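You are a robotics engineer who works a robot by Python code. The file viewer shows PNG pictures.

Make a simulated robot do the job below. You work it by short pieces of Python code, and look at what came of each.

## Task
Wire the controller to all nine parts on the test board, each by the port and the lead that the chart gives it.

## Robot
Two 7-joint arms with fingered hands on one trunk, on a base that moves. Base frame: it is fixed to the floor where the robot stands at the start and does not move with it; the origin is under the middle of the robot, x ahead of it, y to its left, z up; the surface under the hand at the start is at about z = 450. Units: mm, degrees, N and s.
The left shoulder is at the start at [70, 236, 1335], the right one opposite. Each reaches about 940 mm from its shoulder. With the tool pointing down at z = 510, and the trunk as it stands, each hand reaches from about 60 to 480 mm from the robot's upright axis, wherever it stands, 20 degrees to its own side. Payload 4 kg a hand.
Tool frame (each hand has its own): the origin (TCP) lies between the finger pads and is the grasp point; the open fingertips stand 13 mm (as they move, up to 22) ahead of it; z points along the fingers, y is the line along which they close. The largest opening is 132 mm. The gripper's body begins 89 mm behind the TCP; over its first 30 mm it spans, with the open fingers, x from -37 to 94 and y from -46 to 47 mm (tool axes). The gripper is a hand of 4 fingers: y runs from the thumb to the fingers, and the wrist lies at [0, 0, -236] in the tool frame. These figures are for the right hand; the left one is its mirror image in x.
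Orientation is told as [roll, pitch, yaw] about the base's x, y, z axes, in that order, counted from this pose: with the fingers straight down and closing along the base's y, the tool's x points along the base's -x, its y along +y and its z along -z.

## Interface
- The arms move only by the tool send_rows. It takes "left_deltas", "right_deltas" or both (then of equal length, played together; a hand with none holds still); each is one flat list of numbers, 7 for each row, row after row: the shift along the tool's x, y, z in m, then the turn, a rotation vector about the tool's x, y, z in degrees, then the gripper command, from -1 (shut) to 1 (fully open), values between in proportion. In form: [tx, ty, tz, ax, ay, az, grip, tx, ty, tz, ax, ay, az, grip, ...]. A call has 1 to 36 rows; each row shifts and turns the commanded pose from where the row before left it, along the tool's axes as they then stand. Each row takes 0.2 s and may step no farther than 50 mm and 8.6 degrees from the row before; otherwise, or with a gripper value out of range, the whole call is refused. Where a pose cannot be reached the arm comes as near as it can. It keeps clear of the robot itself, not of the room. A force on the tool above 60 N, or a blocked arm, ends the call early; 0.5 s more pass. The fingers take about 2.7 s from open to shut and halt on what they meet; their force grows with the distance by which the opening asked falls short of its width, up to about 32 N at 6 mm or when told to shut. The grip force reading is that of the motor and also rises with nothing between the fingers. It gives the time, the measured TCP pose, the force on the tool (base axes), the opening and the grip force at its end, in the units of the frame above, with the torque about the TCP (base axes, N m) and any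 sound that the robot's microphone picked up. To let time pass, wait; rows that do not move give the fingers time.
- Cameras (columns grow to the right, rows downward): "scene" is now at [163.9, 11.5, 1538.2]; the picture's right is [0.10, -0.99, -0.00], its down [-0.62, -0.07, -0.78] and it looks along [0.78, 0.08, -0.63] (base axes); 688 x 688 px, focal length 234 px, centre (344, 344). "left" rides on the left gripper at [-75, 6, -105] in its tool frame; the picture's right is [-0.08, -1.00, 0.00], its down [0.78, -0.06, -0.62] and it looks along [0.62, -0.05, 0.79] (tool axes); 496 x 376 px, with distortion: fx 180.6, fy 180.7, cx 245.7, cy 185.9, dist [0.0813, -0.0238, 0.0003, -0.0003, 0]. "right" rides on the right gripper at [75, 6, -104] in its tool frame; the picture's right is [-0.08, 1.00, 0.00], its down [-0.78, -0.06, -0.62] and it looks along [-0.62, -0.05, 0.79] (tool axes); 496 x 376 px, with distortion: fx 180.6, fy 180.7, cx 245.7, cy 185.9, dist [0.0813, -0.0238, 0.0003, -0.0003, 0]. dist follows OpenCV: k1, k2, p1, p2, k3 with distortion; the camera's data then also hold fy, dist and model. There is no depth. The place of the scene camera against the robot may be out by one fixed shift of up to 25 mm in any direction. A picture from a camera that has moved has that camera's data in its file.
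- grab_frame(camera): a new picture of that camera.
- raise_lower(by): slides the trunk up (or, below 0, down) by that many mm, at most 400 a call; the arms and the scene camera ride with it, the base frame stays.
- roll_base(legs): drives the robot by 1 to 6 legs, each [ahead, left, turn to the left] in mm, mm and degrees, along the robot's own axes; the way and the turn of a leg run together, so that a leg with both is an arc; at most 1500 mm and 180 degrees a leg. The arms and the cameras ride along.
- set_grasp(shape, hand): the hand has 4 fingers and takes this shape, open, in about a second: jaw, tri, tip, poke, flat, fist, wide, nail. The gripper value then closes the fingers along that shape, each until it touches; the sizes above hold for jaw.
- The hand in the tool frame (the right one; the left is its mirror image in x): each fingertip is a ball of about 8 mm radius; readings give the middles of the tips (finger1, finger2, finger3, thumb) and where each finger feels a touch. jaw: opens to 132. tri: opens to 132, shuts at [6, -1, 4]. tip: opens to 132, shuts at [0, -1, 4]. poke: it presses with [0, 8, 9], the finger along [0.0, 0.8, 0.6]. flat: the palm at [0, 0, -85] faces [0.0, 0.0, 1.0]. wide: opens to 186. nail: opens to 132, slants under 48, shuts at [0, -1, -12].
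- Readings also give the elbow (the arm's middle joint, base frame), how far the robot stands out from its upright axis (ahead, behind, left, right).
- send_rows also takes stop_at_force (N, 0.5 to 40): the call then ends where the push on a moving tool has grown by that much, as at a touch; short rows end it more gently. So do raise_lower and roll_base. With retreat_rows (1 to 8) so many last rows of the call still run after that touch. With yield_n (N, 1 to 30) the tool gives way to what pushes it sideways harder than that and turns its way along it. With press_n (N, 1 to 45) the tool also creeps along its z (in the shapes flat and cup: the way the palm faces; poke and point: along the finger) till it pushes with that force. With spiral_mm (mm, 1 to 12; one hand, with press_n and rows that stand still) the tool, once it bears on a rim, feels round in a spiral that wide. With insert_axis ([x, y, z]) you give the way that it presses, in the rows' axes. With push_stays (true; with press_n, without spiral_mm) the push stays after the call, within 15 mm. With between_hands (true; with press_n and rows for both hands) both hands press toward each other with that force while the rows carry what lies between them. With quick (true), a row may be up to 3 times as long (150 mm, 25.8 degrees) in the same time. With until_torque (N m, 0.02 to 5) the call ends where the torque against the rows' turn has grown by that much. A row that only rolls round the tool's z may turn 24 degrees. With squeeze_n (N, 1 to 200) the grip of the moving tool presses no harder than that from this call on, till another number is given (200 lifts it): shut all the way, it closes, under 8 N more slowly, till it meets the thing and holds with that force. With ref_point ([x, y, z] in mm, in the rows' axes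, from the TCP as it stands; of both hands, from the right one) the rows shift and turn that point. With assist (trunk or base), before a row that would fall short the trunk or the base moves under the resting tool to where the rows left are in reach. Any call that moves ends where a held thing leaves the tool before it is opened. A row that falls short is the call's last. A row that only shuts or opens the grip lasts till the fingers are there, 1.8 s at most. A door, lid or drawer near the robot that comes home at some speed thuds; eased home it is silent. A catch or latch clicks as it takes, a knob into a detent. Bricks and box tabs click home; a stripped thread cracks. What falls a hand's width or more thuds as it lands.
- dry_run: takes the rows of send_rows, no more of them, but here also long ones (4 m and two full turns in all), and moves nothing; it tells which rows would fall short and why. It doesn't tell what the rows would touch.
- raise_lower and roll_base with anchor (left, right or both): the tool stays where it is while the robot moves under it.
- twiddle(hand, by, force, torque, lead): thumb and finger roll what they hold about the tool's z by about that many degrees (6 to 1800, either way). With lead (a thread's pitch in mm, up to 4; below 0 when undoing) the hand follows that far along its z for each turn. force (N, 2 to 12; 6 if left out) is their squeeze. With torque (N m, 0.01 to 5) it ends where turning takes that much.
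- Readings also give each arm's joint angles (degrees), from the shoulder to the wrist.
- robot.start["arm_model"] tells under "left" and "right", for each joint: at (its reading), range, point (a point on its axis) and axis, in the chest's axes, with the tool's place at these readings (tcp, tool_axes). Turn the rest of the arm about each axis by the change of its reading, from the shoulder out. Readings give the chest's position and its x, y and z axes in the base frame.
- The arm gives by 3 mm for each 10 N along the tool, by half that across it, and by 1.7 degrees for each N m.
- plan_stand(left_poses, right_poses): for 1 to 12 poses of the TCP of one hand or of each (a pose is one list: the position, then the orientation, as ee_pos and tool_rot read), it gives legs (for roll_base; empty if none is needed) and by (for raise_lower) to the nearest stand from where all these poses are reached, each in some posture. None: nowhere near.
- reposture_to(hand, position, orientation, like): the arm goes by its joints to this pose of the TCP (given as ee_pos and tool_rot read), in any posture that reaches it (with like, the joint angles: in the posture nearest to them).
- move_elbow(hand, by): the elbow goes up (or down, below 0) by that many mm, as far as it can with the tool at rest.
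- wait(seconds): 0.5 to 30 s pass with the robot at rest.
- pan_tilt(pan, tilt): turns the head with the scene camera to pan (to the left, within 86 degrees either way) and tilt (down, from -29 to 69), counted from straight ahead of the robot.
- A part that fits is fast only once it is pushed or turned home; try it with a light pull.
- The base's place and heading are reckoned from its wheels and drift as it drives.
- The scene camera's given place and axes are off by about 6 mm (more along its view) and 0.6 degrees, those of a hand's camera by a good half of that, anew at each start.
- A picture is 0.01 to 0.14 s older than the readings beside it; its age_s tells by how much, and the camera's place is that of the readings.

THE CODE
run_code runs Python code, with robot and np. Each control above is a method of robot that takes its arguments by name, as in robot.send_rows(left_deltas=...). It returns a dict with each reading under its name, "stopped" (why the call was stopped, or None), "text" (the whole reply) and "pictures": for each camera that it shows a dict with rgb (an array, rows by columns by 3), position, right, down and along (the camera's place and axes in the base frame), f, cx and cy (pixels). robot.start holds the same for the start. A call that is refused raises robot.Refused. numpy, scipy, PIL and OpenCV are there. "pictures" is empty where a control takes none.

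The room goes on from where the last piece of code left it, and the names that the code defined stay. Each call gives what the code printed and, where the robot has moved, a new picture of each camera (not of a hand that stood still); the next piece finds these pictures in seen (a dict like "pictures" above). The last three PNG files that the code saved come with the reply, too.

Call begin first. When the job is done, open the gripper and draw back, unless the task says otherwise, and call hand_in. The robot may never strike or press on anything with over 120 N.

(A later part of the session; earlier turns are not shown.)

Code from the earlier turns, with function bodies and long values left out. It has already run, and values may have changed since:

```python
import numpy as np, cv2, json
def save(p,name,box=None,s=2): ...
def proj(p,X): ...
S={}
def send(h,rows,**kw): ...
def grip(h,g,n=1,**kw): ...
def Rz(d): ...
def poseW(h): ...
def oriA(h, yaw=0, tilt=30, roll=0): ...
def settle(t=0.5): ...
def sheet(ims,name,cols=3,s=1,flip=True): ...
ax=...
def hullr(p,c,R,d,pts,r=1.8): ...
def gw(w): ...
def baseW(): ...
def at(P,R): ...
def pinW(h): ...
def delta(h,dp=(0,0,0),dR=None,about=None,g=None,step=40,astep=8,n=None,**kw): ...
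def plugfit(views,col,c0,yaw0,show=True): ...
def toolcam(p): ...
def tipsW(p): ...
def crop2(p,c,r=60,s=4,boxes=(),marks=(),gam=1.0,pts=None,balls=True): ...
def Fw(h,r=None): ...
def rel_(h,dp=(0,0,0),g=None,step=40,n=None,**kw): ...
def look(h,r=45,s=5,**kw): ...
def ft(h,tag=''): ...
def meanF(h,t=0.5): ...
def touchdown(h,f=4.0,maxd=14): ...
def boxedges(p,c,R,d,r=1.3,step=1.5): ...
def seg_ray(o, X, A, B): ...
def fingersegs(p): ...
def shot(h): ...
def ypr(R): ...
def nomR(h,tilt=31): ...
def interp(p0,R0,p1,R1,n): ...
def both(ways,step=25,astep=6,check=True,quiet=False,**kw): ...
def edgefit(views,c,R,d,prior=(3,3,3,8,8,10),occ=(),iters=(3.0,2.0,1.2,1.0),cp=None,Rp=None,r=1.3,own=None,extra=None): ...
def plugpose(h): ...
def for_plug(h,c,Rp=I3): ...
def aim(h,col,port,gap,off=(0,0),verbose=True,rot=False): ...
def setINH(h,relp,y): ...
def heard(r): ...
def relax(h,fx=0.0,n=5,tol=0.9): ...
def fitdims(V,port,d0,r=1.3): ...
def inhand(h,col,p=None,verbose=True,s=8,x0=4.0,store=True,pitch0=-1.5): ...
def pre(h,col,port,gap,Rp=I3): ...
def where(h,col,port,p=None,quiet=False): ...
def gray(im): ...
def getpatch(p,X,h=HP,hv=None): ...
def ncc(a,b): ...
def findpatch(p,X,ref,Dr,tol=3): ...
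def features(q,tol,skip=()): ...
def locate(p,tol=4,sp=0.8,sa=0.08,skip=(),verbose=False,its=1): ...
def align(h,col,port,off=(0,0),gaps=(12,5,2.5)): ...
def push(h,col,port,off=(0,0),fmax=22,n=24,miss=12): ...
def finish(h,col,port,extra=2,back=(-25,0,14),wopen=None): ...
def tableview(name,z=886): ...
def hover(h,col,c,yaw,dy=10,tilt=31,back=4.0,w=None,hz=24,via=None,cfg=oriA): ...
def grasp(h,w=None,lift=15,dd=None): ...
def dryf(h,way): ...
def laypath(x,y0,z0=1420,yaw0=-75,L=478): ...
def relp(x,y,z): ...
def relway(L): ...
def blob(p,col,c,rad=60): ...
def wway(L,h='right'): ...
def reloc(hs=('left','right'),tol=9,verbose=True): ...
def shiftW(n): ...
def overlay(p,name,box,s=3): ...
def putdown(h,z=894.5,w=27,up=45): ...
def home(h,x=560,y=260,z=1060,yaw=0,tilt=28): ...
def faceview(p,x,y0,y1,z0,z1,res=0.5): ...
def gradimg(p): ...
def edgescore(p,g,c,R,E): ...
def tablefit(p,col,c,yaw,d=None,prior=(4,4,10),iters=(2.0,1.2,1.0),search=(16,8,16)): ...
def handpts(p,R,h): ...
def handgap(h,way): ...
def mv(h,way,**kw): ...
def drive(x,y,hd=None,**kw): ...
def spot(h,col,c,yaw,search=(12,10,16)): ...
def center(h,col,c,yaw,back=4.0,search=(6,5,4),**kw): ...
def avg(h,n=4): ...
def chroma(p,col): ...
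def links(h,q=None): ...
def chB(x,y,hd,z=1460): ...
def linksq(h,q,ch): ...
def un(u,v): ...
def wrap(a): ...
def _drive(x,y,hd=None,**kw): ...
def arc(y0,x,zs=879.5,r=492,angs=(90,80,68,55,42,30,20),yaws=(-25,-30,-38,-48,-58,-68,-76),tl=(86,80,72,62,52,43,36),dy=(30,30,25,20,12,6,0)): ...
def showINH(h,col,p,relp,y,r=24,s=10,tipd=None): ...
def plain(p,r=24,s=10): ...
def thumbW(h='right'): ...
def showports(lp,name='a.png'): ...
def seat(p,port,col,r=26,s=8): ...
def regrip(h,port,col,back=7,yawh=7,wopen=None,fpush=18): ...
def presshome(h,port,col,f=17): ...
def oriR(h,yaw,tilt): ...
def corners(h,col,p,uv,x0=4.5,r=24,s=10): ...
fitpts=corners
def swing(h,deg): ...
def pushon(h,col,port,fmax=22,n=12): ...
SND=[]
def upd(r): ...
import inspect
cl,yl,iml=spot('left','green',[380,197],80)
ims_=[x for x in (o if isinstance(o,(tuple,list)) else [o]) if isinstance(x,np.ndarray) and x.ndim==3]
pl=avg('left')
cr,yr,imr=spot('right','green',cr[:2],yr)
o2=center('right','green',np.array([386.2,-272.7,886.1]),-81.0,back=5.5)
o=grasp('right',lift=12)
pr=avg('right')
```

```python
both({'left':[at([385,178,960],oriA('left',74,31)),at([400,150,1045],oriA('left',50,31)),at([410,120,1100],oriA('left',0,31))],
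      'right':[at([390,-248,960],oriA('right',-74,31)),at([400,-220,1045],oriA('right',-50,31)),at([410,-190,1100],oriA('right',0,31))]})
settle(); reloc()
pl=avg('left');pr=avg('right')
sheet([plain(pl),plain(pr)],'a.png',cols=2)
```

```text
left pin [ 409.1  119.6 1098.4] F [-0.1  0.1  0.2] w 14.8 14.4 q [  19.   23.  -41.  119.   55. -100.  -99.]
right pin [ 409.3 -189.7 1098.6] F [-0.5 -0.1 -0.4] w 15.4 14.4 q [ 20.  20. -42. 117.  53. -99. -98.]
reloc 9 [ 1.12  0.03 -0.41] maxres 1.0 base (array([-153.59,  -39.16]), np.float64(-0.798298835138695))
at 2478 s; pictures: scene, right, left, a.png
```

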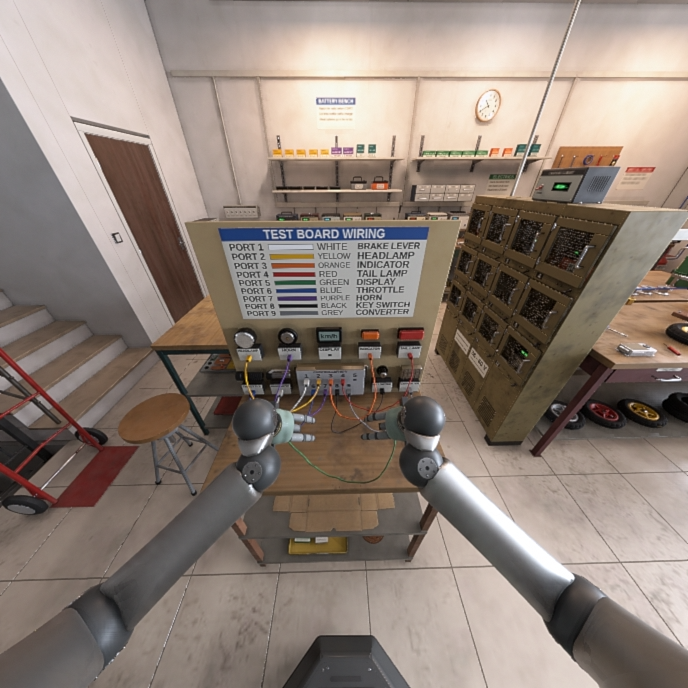

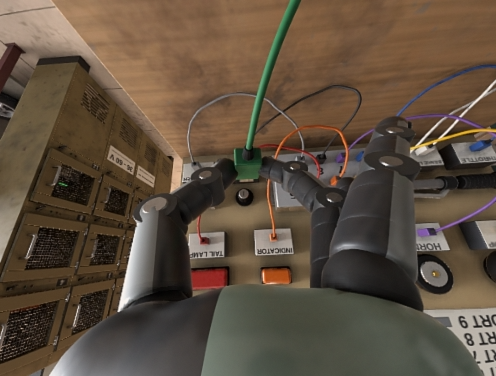

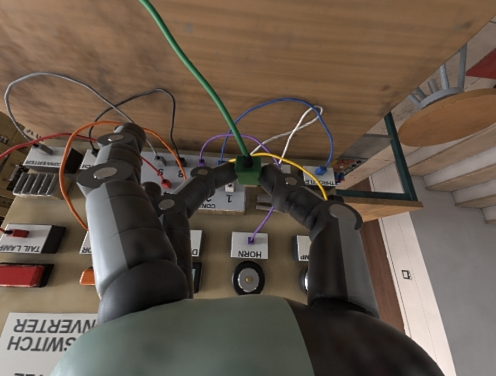

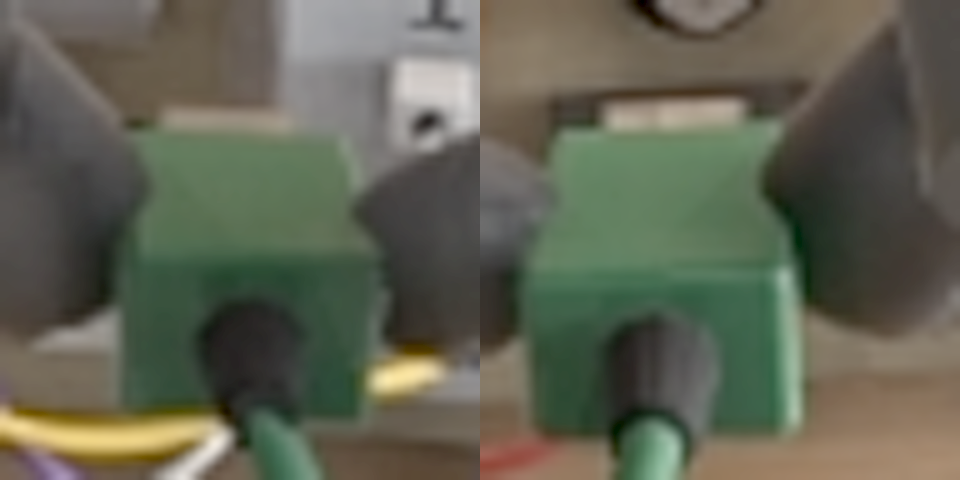

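```python
a=fitpts('left','green',pl,[(128,126),(348,140),(116,248),(380,256),(122,414),(366,422)])
b=fitpts('right','green',pr,[(72,130),(305,120),(44,276),(318,266),(52,436),(324,434)])
sheet([a,b],'a.png',cols=2)
import types
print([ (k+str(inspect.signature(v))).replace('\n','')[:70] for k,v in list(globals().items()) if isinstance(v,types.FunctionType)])
print(pl.keys())
```

```text
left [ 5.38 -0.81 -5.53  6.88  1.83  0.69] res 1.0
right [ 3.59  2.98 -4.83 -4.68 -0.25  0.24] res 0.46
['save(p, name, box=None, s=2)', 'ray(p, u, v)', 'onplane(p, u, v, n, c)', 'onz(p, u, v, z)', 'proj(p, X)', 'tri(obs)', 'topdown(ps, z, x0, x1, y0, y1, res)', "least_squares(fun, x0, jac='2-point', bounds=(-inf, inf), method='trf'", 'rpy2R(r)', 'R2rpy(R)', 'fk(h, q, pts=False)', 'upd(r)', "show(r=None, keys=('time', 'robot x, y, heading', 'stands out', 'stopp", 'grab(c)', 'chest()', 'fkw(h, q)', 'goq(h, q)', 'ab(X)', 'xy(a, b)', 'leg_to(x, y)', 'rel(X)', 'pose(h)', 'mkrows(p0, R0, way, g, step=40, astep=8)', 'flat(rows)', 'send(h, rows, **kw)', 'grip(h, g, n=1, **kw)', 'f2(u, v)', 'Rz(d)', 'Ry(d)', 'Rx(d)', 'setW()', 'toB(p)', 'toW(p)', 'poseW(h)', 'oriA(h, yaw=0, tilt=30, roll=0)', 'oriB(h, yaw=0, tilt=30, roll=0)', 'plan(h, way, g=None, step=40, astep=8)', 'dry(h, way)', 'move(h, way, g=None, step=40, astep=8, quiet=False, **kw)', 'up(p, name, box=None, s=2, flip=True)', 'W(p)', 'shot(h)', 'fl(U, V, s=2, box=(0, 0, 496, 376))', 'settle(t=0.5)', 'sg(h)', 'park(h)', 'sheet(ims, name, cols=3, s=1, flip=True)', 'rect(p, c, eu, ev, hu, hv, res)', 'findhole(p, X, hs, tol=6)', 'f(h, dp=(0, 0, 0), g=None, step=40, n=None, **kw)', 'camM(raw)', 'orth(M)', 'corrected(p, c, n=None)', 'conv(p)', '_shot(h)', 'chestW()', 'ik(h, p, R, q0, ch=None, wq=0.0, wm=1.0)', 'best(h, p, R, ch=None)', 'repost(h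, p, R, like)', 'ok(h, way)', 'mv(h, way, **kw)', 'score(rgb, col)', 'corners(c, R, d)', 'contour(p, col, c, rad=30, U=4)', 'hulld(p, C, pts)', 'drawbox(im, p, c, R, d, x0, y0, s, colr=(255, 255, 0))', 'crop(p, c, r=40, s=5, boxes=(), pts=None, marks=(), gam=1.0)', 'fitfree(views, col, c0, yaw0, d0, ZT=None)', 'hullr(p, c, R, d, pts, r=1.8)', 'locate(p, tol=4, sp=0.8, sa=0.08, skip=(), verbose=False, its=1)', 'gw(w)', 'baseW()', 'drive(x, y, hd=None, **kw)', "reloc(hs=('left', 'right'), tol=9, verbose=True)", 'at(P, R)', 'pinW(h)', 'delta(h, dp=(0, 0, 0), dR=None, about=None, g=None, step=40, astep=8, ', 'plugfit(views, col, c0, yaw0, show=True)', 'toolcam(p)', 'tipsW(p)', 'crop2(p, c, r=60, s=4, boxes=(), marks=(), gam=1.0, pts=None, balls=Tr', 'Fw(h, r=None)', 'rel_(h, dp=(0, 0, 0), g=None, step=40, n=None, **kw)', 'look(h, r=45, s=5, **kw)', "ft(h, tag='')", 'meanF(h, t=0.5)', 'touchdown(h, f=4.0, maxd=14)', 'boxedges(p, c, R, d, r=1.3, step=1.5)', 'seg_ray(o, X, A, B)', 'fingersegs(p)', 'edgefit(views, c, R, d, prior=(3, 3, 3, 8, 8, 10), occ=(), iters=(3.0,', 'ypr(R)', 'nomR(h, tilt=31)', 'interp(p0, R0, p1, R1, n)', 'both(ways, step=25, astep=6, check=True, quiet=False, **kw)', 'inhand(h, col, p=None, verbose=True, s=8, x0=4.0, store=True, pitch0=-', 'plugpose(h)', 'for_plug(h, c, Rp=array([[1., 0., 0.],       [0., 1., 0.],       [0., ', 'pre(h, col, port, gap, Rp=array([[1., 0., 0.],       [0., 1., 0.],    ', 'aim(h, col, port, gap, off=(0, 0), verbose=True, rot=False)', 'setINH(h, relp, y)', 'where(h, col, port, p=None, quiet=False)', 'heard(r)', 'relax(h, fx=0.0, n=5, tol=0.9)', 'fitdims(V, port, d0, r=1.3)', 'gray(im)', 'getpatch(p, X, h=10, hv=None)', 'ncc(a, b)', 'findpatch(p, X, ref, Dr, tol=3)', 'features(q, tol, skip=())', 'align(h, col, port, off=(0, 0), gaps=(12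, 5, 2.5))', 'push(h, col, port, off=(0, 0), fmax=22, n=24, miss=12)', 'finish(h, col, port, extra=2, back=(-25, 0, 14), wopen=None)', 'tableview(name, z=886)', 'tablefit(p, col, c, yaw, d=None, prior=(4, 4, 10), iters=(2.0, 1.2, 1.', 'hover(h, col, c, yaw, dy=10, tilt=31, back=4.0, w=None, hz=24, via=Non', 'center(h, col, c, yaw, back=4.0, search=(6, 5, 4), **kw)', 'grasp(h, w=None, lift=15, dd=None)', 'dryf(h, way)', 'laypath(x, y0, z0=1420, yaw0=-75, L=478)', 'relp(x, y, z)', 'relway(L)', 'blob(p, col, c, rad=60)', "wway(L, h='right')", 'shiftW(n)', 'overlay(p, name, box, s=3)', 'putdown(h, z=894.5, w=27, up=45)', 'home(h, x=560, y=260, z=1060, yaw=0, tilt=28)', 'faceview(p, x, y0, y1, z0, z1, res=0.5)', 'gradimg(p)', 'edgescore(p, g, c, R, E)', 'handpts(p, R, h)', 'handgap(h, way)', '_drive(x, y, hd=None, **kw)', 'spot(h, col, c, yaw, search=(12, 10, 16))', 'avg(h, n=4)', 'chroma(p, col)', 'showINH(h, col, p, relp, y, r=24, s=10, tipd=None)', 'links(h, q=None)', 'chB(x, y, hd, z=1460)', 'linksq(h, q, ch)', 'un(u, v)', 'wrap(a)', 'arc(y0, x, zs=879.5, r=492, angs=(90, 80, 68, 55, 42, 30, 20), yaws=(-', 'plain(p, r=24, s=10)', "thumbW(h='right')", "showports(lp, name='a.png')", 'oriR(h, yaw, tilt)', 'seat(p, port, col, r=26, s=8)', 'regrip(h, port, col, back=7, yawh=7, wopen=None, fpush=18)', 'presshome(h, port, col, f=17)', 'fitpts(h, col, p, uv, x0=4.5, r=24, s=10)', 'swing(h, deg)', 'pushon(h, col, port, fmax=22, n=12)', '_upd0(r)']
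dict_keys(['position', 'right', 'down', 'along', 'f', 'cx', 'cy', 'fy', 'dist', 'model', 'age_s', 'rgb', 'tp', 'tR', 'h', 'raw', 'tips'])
at 2478 s; pictures: a.png
```

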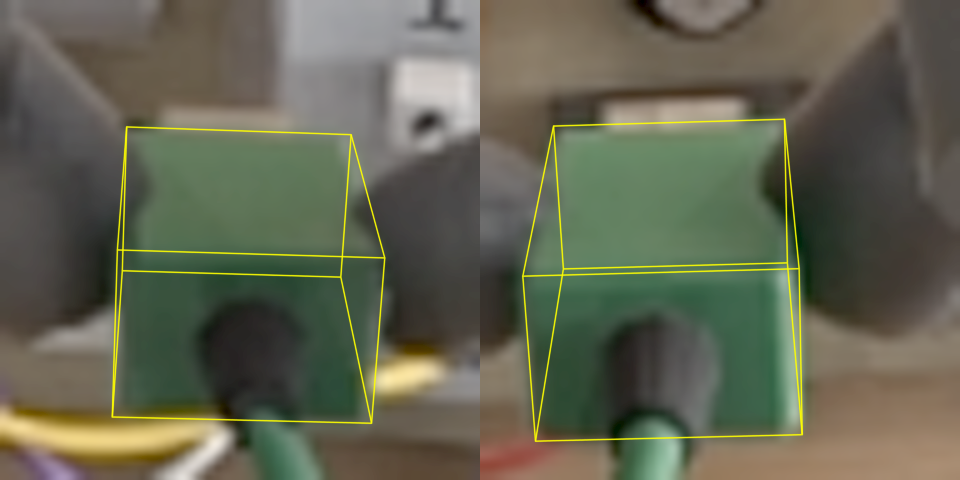

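```python
ps=shot('scene')
def projv(p,X):
    Rm=np.array([p['right'],p['down'],p['along']]);Y=(X-np.array(p['position']))@Rm.T
    x=Y[:,0]/Y[:,2];y=Y[:,1]/Y[:,2]
    if p.get('dist') is not None:
        k1,k2,p1,p2,k3=p['dist'];r2=x*x+y*y;k=1+k1*r2+k2*r2**2+k3*r2**3
        x,y=x*k+2*p1*x*y+p2*(r2+2*x*x),y*k+p1*(r2+2*y*y)+2*p2*x*y
    return np.c_[p['cx']+p['f']*x,p['cy']+p.get('fy',p['f'])*y]
print(projv(pr,np.array([[700,0,1007.]])),proj(pr,np.array([700,0,1007.])))
def cmask(p,col):
    r,g,b=[p['rgb'][...,i].astype(float) for i in range(3)]
    if col=='orange': return (r>1.55*g)&(g>1.35*b)&(r>110)&(r<2.9*g)
    return (r>2.0*g)&(g<1.35*b)&(r>80)
from scipy import ndimage as ndi
G=np.stack(np.meshgrid(np.arange(480,690,3.),np.arange(-330,30,3.),np.arange(920,1150,3.),indexing='ij'),-1).reshape(-1,3)
res={}
for col in ['orange','red']:
    ds=[]
    for p in (pl,pr,ps):
        D=ndi.distance_transform_edt(~cmask(p,col));uv=projv(p,G)
        ds.append(ndi.map_coordinates(D,[uv[:,1],uv[:,0]],order=1,mode='nearest'))
    ds=np.array(ds); m=(ds[0]<1.2)&(ds[1]<1.2)&(ds[2]<3)
    res[col]=G[m]; print(col,m.sum())
import matplotlib
matplotlib.use('Agg')
import matplotlib.pyplot as plt
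fig,ax=plt.subplots(1,3,figsize=(15,5))
for col in res:
    Q=res[col]
    ax[0].plot(-Q[:,1],Q[:,0],'.',c=col);ax[1].plot(-Q[:,1],Q[:,2],'.',c=col);ax[2].plot(Q[:,0],Q[:,2],'.',c=col)
for a_ in ax:a_.grid();a_.set_aspect('equal')
plt.savefig('a.png');plt.close()
```

```text
[[333.45 182.2 ]] [[333.45 182.2 ]]
orange 850
red 26
Traceback (most recent call last):
  File "code255", line 24, in <module>
    import matplotlib
ModuleNotFoundError: No module named 'matplotlib'
at 2478 s; pictures: none, as the robot has not moved
```

```python
def plot3(res,name='a.png',extra=()):
    S=2
    im=np.full((520,3*740,3),255,np.uint8)[:, :1900].copy()
    def P0(q): return (int((40-q[1])*S),int((720-q[0])*S))
    def P1(q): return (760+int((40-q[1])*S),int((1170-q[2])*S))
    def P2(q): return (1400+int((q[0]-470)*S),int((1170-q[2])*S))
    for y in range(0,-301,-50):
        for P in (P0,P1):
            a=P((720,y,1170));cv2.line(im,(a[0],0),(a[0],520),(200,200,200));cv2.putText(im,str(y),(a[0],515),0,.4,(0,0,0))
    for x in range(500,701,50):
        a=P0((x,0,0));cv2.line(im,(0,a[1]),(700,a[1]),(200,200,200));cv2.putText(im,str(x),(0,a[1]),0,.4,(0,0,0))
        a=P2((x,0,0));cv2.line(im,(a[0],0),(a[0],520),(200,200,200));cv2.putText(im,str(x),(a[0],515),0,.4,(0,0,0))
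    for z in range(950,1151,50):
        a=P1((0,0,z));cv2.line(im,(760,a[1]),(1900,a[1]),(200,200,200));cv2.putText(im,str(z),(760,a[1]),0,.4,(0,0,0))
    C={'orange':(255,140,0),'red':(220,0,0),'k':(0,0,0),'b':(0,0,255),'green':(0,160,0)}
    for col,Q in res.items():
        for q in Q:
            for P in (P0,P1,P2): cv2.circle(im,P(q),2,C[col],-1)
    from PIL import Image
    Image.fromarray(im).save(name)
R_=pre('right','green','p5',0,Rz(1.5))
print(R_)
hp=handpts(R_[0],R_[1],'right');print(type(hp),np.shape(hp))
res['b']=np.array(hp) if np.ndim(hp)==2 else np.zeros((0,3))
plot3(res)
```

```text
(array([ 669.53,  -99.15, 1015.61]), array([[-0.85, -0.11,  0.51],
       [-0.09,  0.99,  0.05],
       [-0.51, -0.  , -0.86]]))
<class 'numpy.ndarray'> (13, 3)
at 2478 s; pictures: a.png
```

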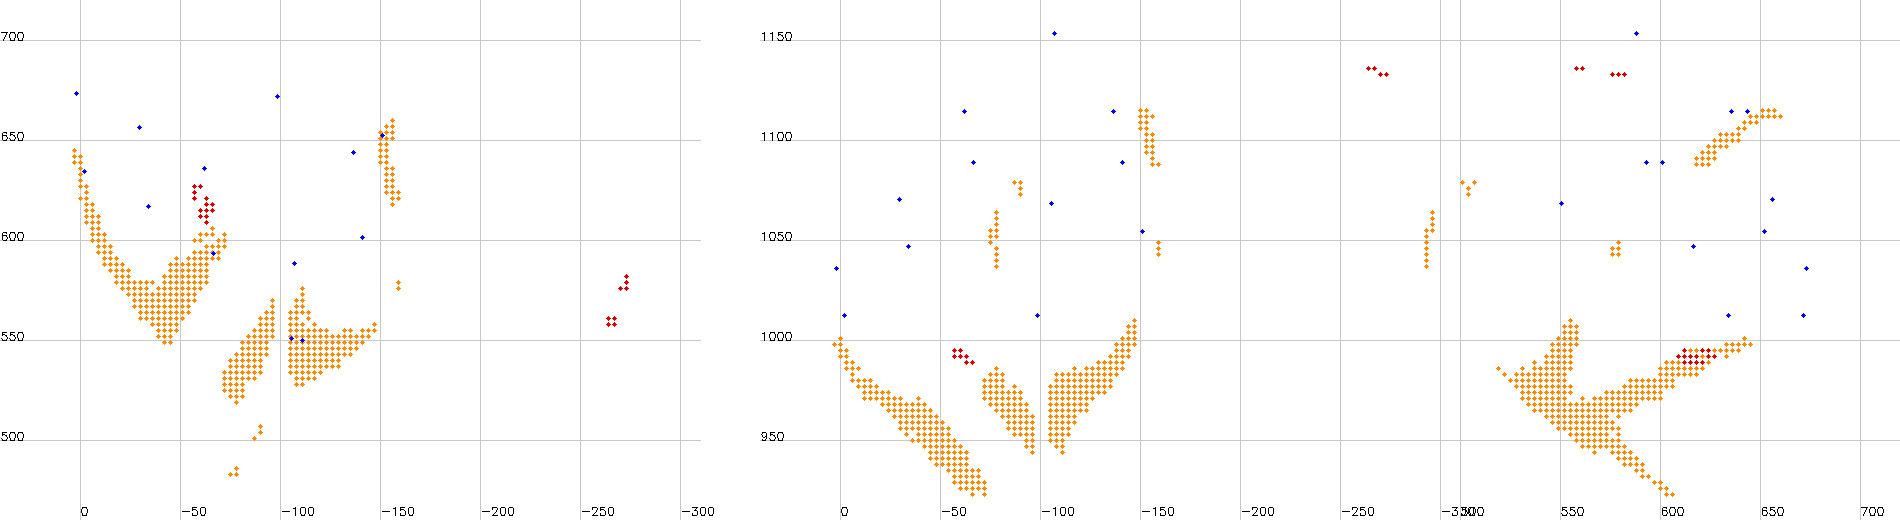

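```python
both({'left':[at([338,106,1115],oriA('left',0,31))],'right':[at([398,-190,1110],oriA('right',0,31))]})
drive(-16,30,0)
settle(); reloc()
print(baseW(),pinW('left'),pinW('right'))
```

```text
Traceback (most recent call last):
  File "code257", line 1, in <module>
    both({'left':[at([338,106,1115],oriA('left',0,31))],'right':[at([398,-190,1110],oriA('right',0,31))]})
    ~~~~^^^^^^^^^^^^^^^^^^^^^^^^^^^^^^^^^^^^^^^^^^^^^^^^^^^^^^^^^^^^^^^^^^^^^^^^^^^^^^^^^^^^^^^^^^^^^^^^^^
  File "code42", line 9, in both
    rows={h:plan(h,seq[h],step=1e3,astep=1e3) for h in ways};n=len(rows[h])
            ~~~~^^^^^^^^^^^^^^^^^^^^^^^^^^^^^
  File "code16", line 21, in plan
    return mkrows(p0,R0,[(toB(p),WF['R']@R) for p,R in way],G[h] if g is None else g,step,astep)
                                                            ~^^^
IndexError: only integers, slices (`:`), ellipsis (`...`), numpy.newaxis (`None`) and integer or boolean arrays are valid indices
at 2478 s; pictures: none, as the robot has not moved
```

```python
import dis
mine={'G','res','ps','D','a','b','m','ds','uv','Q','R_','hp','col','p','r_','o','o2','ims_','cl','cr','yl','yr','n','f'}
def gl(code):
    s={i.argval for i in dis.get_instructions(code) if i.opname in('LOAD_GLOBAL','STORE_GLOBAL')}
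    for c in code.co_consts:
        if isinstance(c,types.CodeType): s|=gl(c)
    return s
for k,v in list(globals().items()):
    if isinstance(v,types.FunctionType) and v.__globals__ is globals():
        s=gl(v.__code__)&mine
        if s: print(k,s)
def brief(fn):
    out=[]
    for i in dis.get_instructions(fn):
        if i.opname in('LOAD_GLOBAL','LOAD_CONST','LOAD_ATTR','LOAD_FAST','BINARY_OP','STORE_FAST','STORE_SUBSCR','LOAD_FAST_LOAD_FAST','LOAD_SMALL_INT','LOAD_FAST_BORROW','LOAD_FAST_BORROW_LOAD_FAST_BORROW'): out.append((i.argrepr or str(i.argval)).replace(' + NULL','').replace('|self','') if i.opname!='STORE_SUBSCR' else '[]=')
    print(fn.__name__,' '.join(out))
brief(grasp);brief(grip);brief(gw);brief(send)
```

```text
send {'G'}
plan {'G'}
f {'G'}
rel_ {'G'}
swing {'G'}
grasp TG h T 'dd' np array dd float dd rel_ h, dd 0 0 ZT 19 + T 'z' - + w gw w None 8 ('g', 'step') settle touchdown h look h 40 False 0.8 ('r', 'balls', 'gam') i1 pinW h 2 ZT 15 + print 'too high, not closing' i1 grip h -1 200 ('squeeze_n',) rel_ h 0 0 lift 5 ('step',) settle 0.7 print 'held w' S h '_grip_width' + 'gf' S h '_finger_force' + S get h '_touch' + None t i1 look h 40 False 0.8 ('r', 'balls', 'gam') t
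grip send h 0 0 0 0 0 0 g n * kw
gw float np clip -0.65 w 21 - 74 / + -1 1
send upd robot send_rows () h '_deltas' + flat rows kw -1 6 G h []= r
at 2478 s; pictures: none, as the robot has not moved
```

```python
G={'left':-1,'right':-1}
both({'left':[at([338,106,1115],oriA('left',0,31))],'right':[at([398,-190,1110],oriA('right',0,31))]})
drive(-16,30,0)
settle(); reloc()
print(baseW(),pinW('left'),pinW('right'))
```

```text
left pin [ 340.9  106.1 1117.3] F [1.  0.3 0.1] w 14.9 14.7 q [  21.   34.  -53.  133.   51. -104.  -80.]
right pin [ 397.6 -190.7 1111.8] F [ 0.1  0.1 -0.2] w 15.4 14.4 q [  22.   22.  -45.  120.   52. -102.  -94.]
base (array([-12.12,  23.19]), np.float64(-1.3982988351386894)) 
reloc 25 [1.21 0.02 0.16] maxres 1.4 base (array([-13.27,  25.13]), np.float64(-1.555651369285414))
(array([-13.27,  25.13]), np.float64(-1.555651369285414)) [ 484.46  173.42 1116.6 ] [ 539.37 -122.52 1111.3 ]
at 2482 s; pictures: scene, right, left
```

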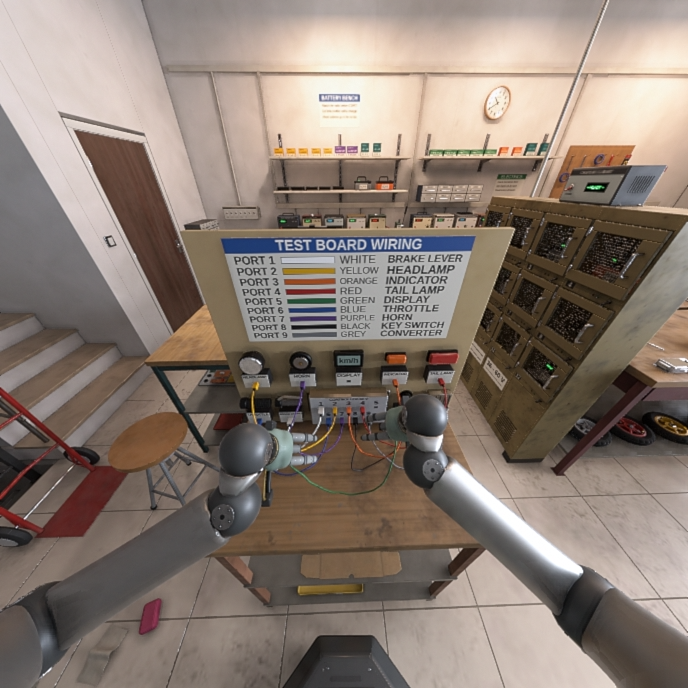

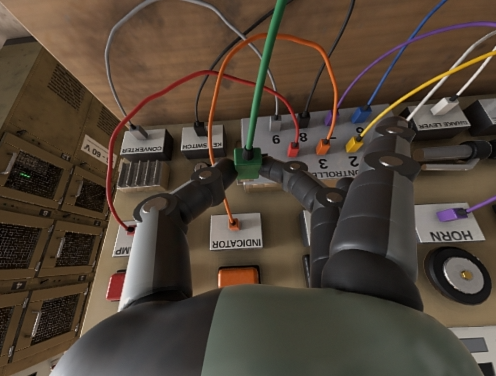

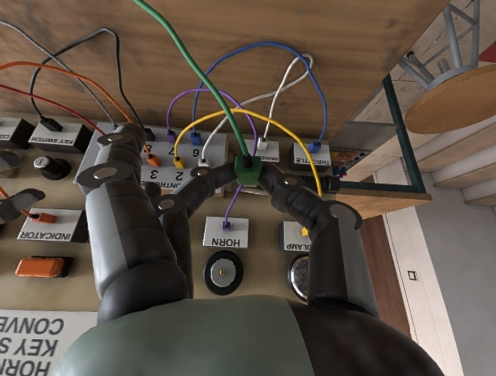

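```python
Pp,Rp_=pre('right','green','p5',45,Rz(1.5))
mv('right',at([580,-80,1085],Rp_))
mv('right',at([622,-75,1042],Rp_),step=12)
print(Fw('right'))
mv('right',pre('right','green','p5',42,Rz(1.5)),step=8)
print(Fw('right'),pinW('right'))
pr=avg('right')
b=fitpts('right','green',pr,[(72,130),(305,120),(44,276),(318,266),(52,436),(324,434)])
sheet([plain(pr),b],'a.png',cols=2)
```

```text
[-0.63 -0.37  0.4 ]
[-0.5  0.2  0.3] [ 628.8   -99.72 1012.41]
right [ 3.59  2.98 -4.83 -4.68 -0.25  0.24] res 0.46
at 2487 s; pictures: scene, right, a.png
```

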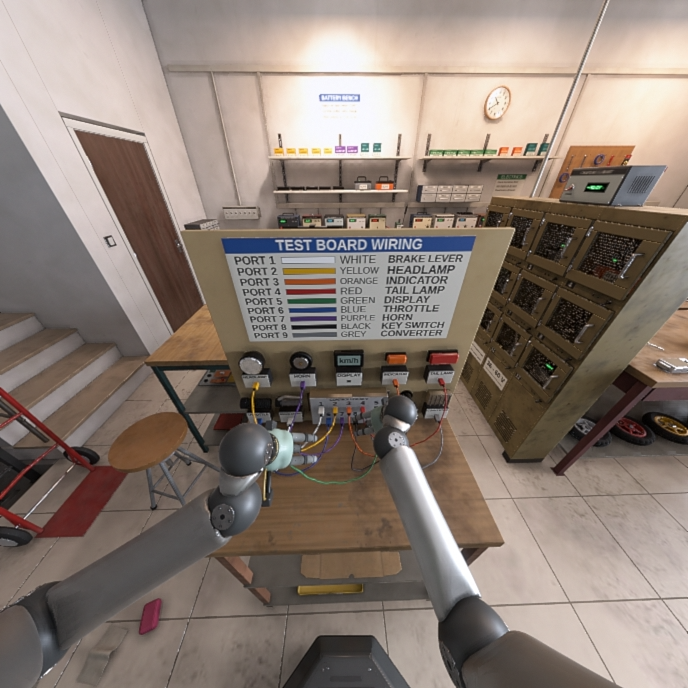

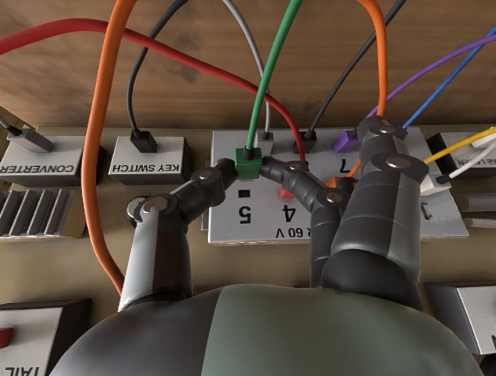

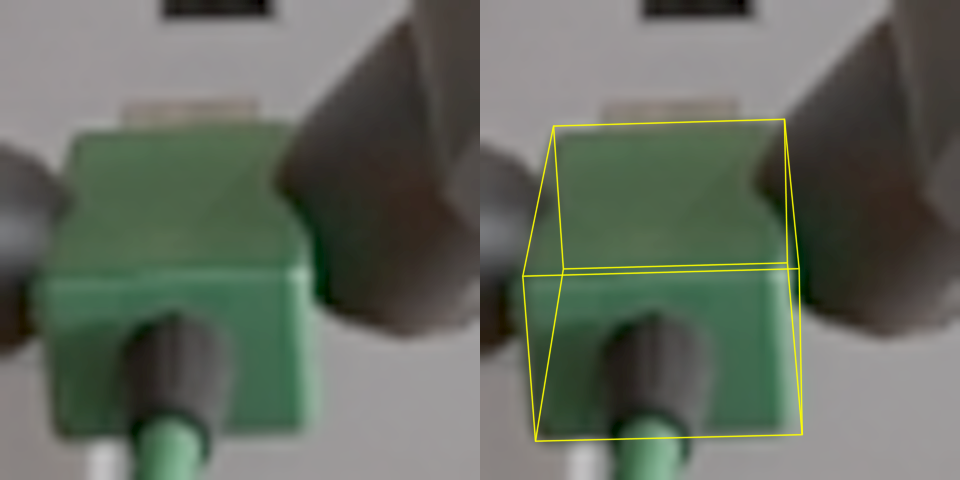

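```python
b=fitpts('right','green',pr,[(70,134),(298,123),(38,278),(313,266),(50,438),(318,436)])
mv('right',pre('right','green','p5',22,Rz(1.5)),step=8)
r_=align('right','green','p5')
print(meanF('right'))
sheet([cv2.resize(b,(480,480)),cv2.resize(r_,(480,480))],'a.png',cols=2)
```

```text
right [ 3.84  3.31 -5.16 -4.69  0.18 -0.07] res 0.57
aligned n 11 [-2.29 -0.04 -0.38] [1.4 0.  0.2]
[ 0.02 -0.27  0.01]
at 2494 s; pictures: scene, right, a.png
```

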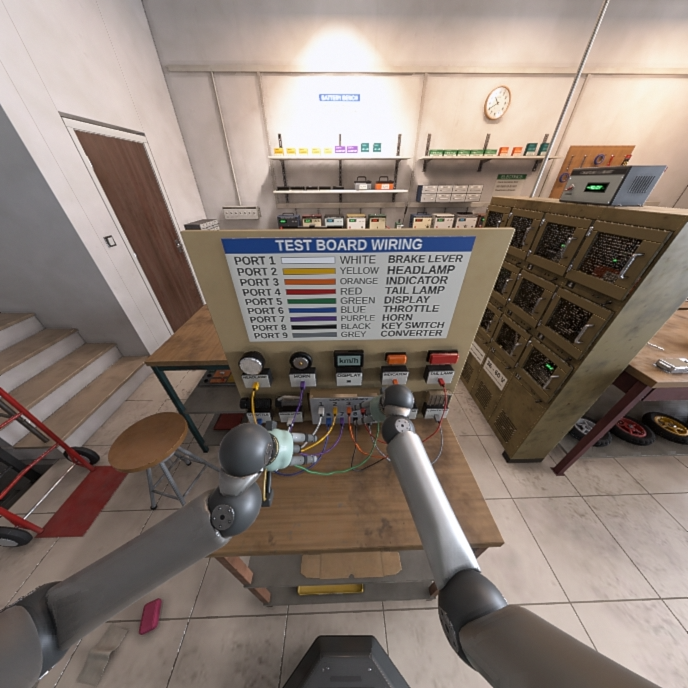

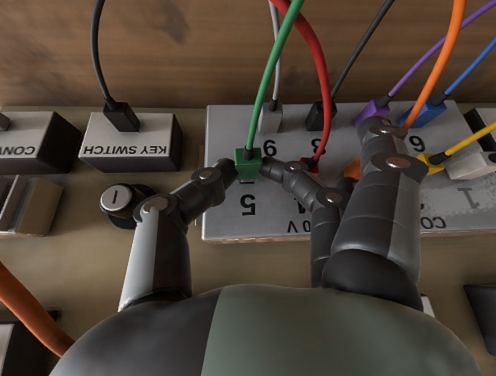

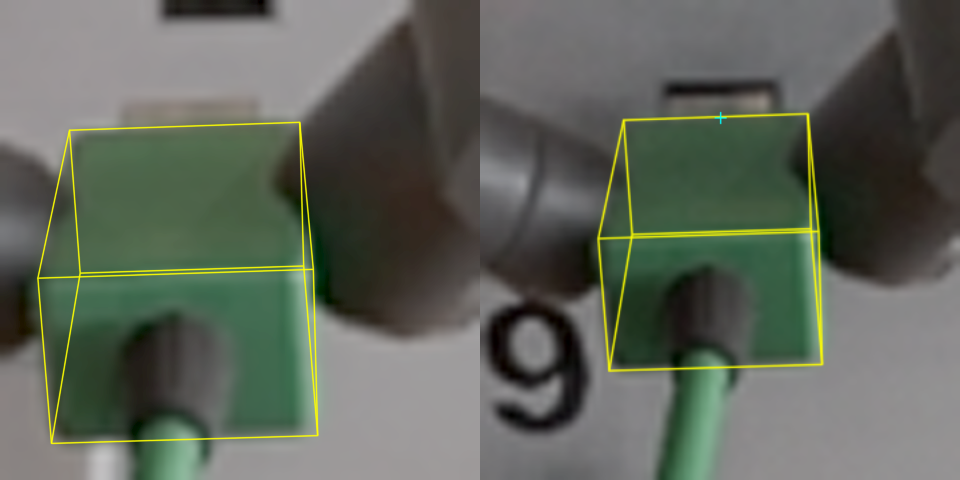

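```python
okk,ims=push('right','green','p5',miss=10,n=26)
print(okk)
sheet(list(ims),'a.png',cols=5)
```

```text
10 [-1.1 -0.4 -0.3] F [-0.   0.1 -0.1] 15  
  9 [ 0.4 -0.1 -0.2] F [-0.2  0.2 -0.2] 14  
  9 [ 0.7 -0.3 -0.1] F [0.2 0.1 0.2] 14  
  9 [ 2.8 -0.5 -0.3] F [-0.2  0.3 -0.8] 14  
  9 [ 3.6 -0.5 -0.2] F [-1.7  0.7 -0.5] 14  
  9 [ 5.  -0.1 -0.4] F [-2.4 -0.1 -0.4] 32  
  9 [ 5.5  0.  -0.5] F [-4.6 -1.1  0.1] 32  
  9 [ 6.2  0.1 -0.5] F [-6.7 -1.   0. ] 32  
  8 [ 8.1  0.1 -0.6] F [-7.  -1.2 -0.1] 32  
  8 [ 8.4  0.1 -0.9] F [-8.4 -1.5 -0. ] 32  
  8 [ 8.9  0.1 -0.7] F [-12.1  -1.9  -0.8] 32 idle 
  8 [ 9.1 -0.  -0.7] F [-13.4  -0.4  -0.9] 31 idle 
  8 [ 9.8  0.  -0.9] F [-15.1  -1.   -0.5] 32 idle 
  8 [10.4 -0.1 -1. ] F [-17.1  -0.3  -1. ] 31 idle 
  7 [10.9  0.  -1.2] F [-19.3  -1.7  -0.7] 32 idle 
  7 [11.5 -0.1 -1.2] F [-22.5  -2.5  -0.2] 32 idle 
False
at 2510 s; pictures: scene, right, a.png
```

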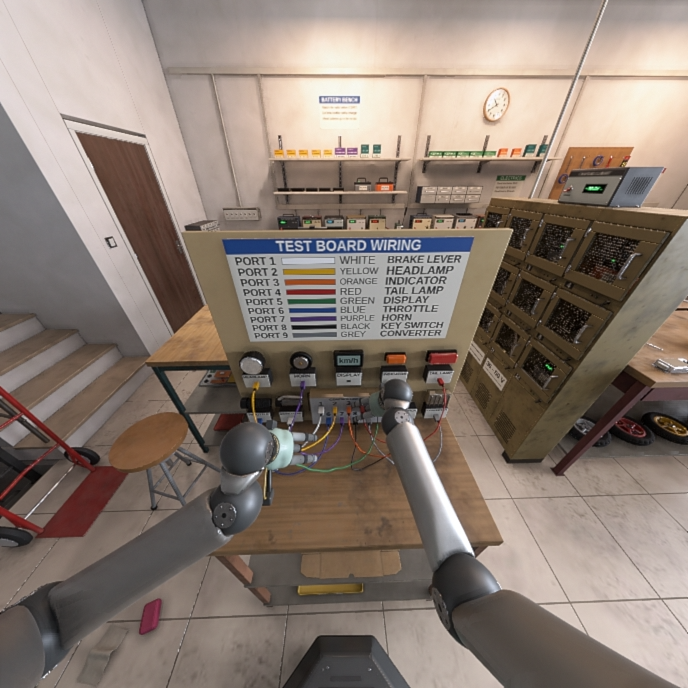

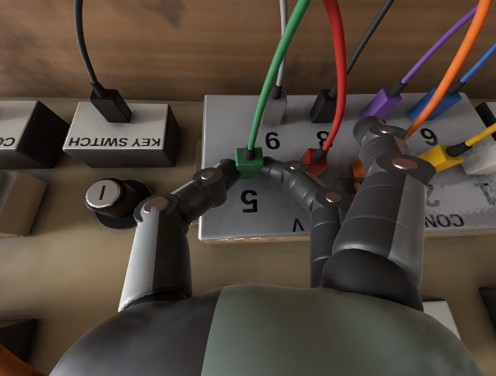

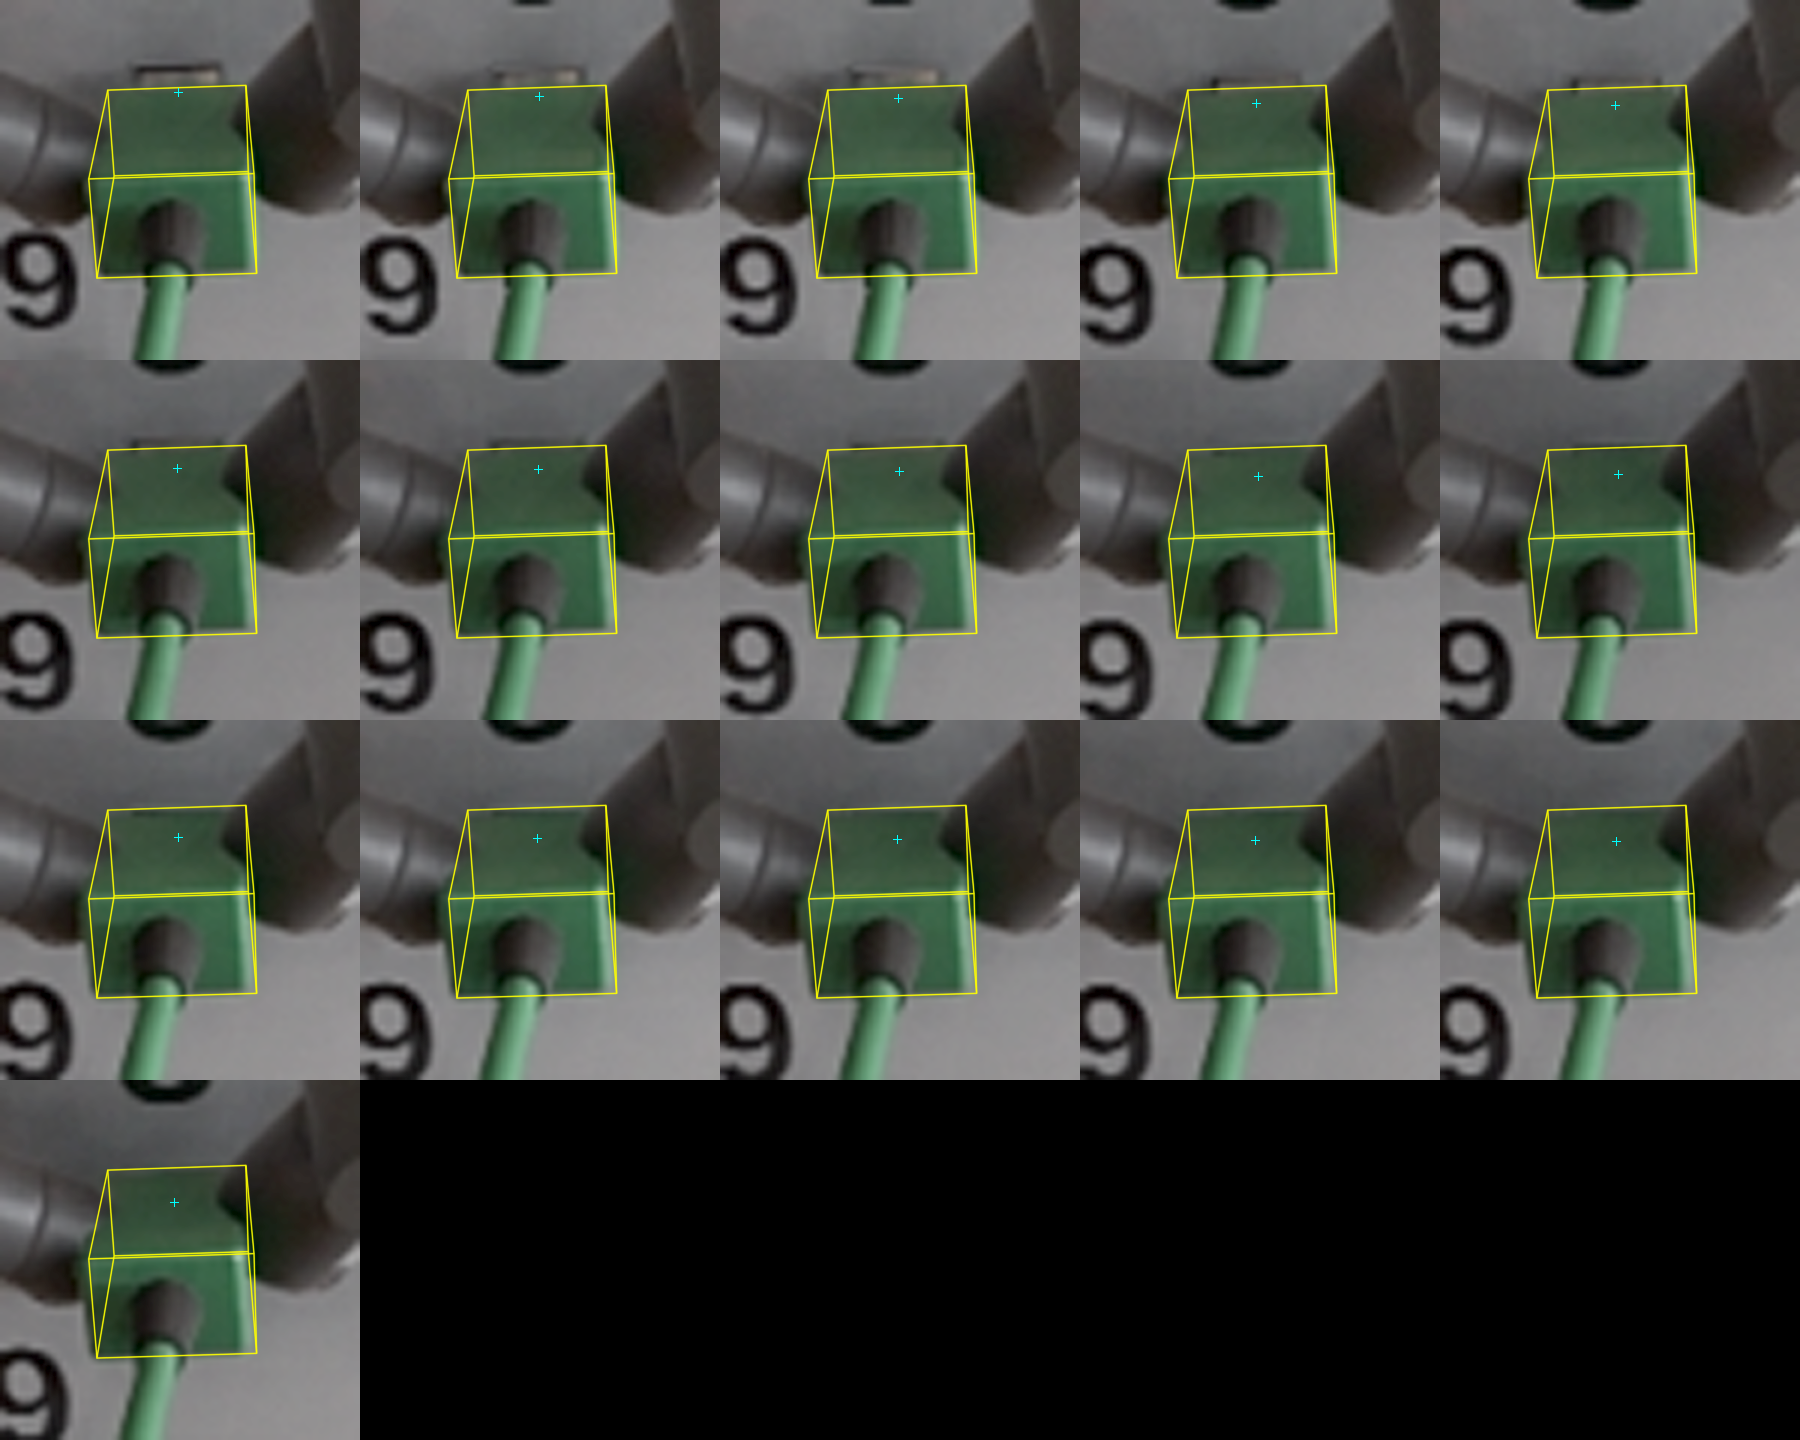

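```python
print(S.get('right_touch'))
Pw,Rw=poseW('right')
for t in S['right_touch']:
    if t is not None: print(Pw+Rw@np.array(t))
print([ (Pw+Rw@np.array(t)).round(0) for t in S['right_fingertips']])
relax('right',fx=-1.0)
print(where('right','green','p5'),meanF('right'),S.get('right_touch'))
```

```text
[None, [0.0, 11.6, 4.4], [-28.0, 79.2, 7.1], [0.5, -6.3, 2.1]]
[ 681.59  -87.65 1012.01]
[ 698.86  -17.6  1024.51]
[ 682.14 -105.63 1013.58]
[array([ 653.,  -24., 1002.]), array([ 682.,  -84., 1012.]), array([ 693.,  -19., 1024.]), array([ 684., -113., 1014.])]
   n 8 tip-port [10.44 -0.18 -1.54] ypr [1.7 0.  0.3]
(array([10.44, -0.18, -1.54]), array([[ 1.  , -0.03,  0.  ],
       [ 0.03,  1.  , -0.01],
       [-0.  ,  0.01,  1.  ]]), array([[[147, 145, 146],
        [147, 145, 146],
        [147, 145, 146],
        ...,
        [ 48,  45,  47],
        [ 50,  47,  48],
        [ 50,  47,  48]],

       [[147, 145, 146],
        [147, 145, 146],
        [147, 145, 146],
        ...,
        [ 48,  45,  47],
        [ 50,  47,  48],
        [ 50,  47,  48]],

       [[147, 145, 146],
        [147, 145, 146],
        [147, 145, 146],
        ...,
        [ 47,  44,  45],
        [ 48,  45,  47],
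        [ 48,  45,  47]],

       ...,

       [[ 50,  44,  41],
        [ 50,  44,  41],
        [ 50,  44,  41],
        ...,
        [ 90,  90,  91],
        [ 90,  90,  91],
        [ 90,  90,  91]],

       [[ 50,  44,  41],
        [ 50,  44,  41],
        [ 50,  44,  41],
        ...,
        [ 90,  90,  91],
        [ 90,  90,  91],
        [ 90,  90,  91]],

       [[ 50,  44,  41],
        [ 50,  44,  41],
        [ 50,  44,  41],
        ...,
        [ 90,  90,  91],
        [ 90,  90,  91],
        [ 90,  90,  91]]], shape=(360, 360, 3), dtype=uint8), {'position': array([ 561.59, -107.1 , 1070.02]), 'right': array([-0.05,  1.  ,  0.05]), 'down': array([ 0.36, -0.03,  0.93]), 'along': array([ 0.93,  0.06, -0.35]), 'f': 180.6, 'cx': 245.7, 'cy': 185.9, 'fy': 180.7, 'dist': array([ 0.08, -0.02,  0.  , -0.  ,  0.  ]), 'model': 'radial', 'age_s': 0.019, 'rgb': array([[[131, 102,  79],
        [132, 103,  80],
        [131, 104,  81],
        ...,
        [ 72,  35,  31],
        [ 75,  48,  42],
        [ 86,  62,  49]],

       [[129, 100,  78],
        [130, 102,  80],
        [128, 101,  79],
        ...,
        [ 86,  52,  41],
        [ 89,  65,  52],
        [ 89,  66,  49]],

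       [[127,  99,  77],
        [127,  99,  78],
        [126,  99,  78],
        ...,
        [ 91,  60,  44],
        [ 87,  63,  46],
        [ 86,  64,  46]],

       ...,

       [[120,  61,  35],
        [114,  56,  31],
        [109,  53,  29],
        ...,
        [ 97,  81,  59],
        [ 98,  81,  59],
        [ 98,  82,  60]],

       [[149,  85,  57],
        [131,  69,  42],
        [117,  58,  33],
        ...,
        [ 98,  82,  59],
        [ 99,  82,  60],
        [ 99,  82,  61]],

       [[181, 112,  82],
        [157,  91,  63],
        [135,  73,  47],
        ...,
        [ 97,  82,  59],
        [ 97,  81,  59],
        [ 97,  81,  60]]], shape=(376, 496, 3), dtype=uint8), 'tp': array([ 679.7 ,  -99.57, 1014.5 ]), 'tR': array([[-0.85, -0.11,  0.51],
       [-0.09,  0.99,  0.06],
       [-0.52,  0.01, -0.86]]), 'h': 'right', 'raw': {'position': array([ 561.85, -107.34, 1065.3 ]), 'right': array([-0.04,  1.  ,  0.05]), 'down': array([ 0.36, -0.03,  0.93]), 'along': array([ 0.93,  0.06, -0.35])}, 'tips': array([[ 23.2,  78.2,   2.6],
       [  0.3,  15.1,   5.3],
       [-22.8,  78.6,   4.1],
       [ -0.4, -13.5,   1.8]]), 'n': 8, 'dn': array([ 0.14,  0.03, -0.25,  0.03,  0.02,  0.03])}) [-0.8  -0.92  0.04] [None, [0.2, 12.0, 4.0], [-28.9, 78.5, 7.2], [0.6, -6.9, 2.0]]
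at 2516 s; pictures: scene
```

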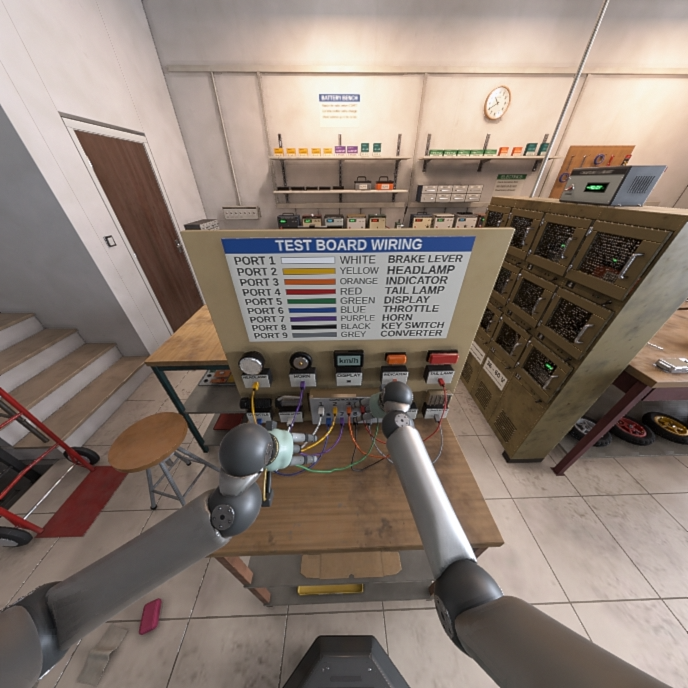

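```python
swing('right',5)
print(meanF('right'),S.get('right_touch'))
o=pushon('right','green','p5')
print(type(o), o[0] if isinstance(o,tuple) else (o if not isinstance(o,(list,np.ndarray)) else ''))
print(SND[-3:])
_w=where('right','green','p5'); save(_w[2],'a.png')
```

```text
[-0.64 -2.51 -0.04] [None, [-0.1, 11.1, 3.4], None, [-0.9, -7.8, 2.5]]
  [10.4  1.3 -1.3] [-2.3 -1.9  0.5] 15.2  
  [10.6  1.3 -1.5] [-5.5 -2.   2.1] 15.2  
  [10.9  1.1 -1.5] [-9.8 -1.3  1.5] 15.2  
  [11.3  1.  -1.5] [-12.6  -0.2   1.7] 15.3  
  [11.4  1.  -1.4] [-15.3  -1.8   1.5] 15.3  
  [14.9  1.1 -1.9] [-18.3  -2.3   2.1] 15.8  
  [15.   1.1 -1.9] [-13.9  -1.    2.2] 15.8  
  [15.2  1.2 -2. ] [-17.3  -2.3   2.4] 15.8  
  [15.5  1.  -2.2] [-21.3  -1.3   2.8] 15.8  
  [15.6  1.  -2.3] [-24.2  -1.5   1.2] 15.9 idle 
<class 'tuple'> False
[(2296.2, ['heard: snap']), (2377.7, ['heard: snap']), (2424.9, ['heard: snap'])]
   n 6 tip-port [15.62  0.97 -2.3 ] ypr [6.5 0.8 0.6]
at 2532 s; pictures: scene, right, a.png
```

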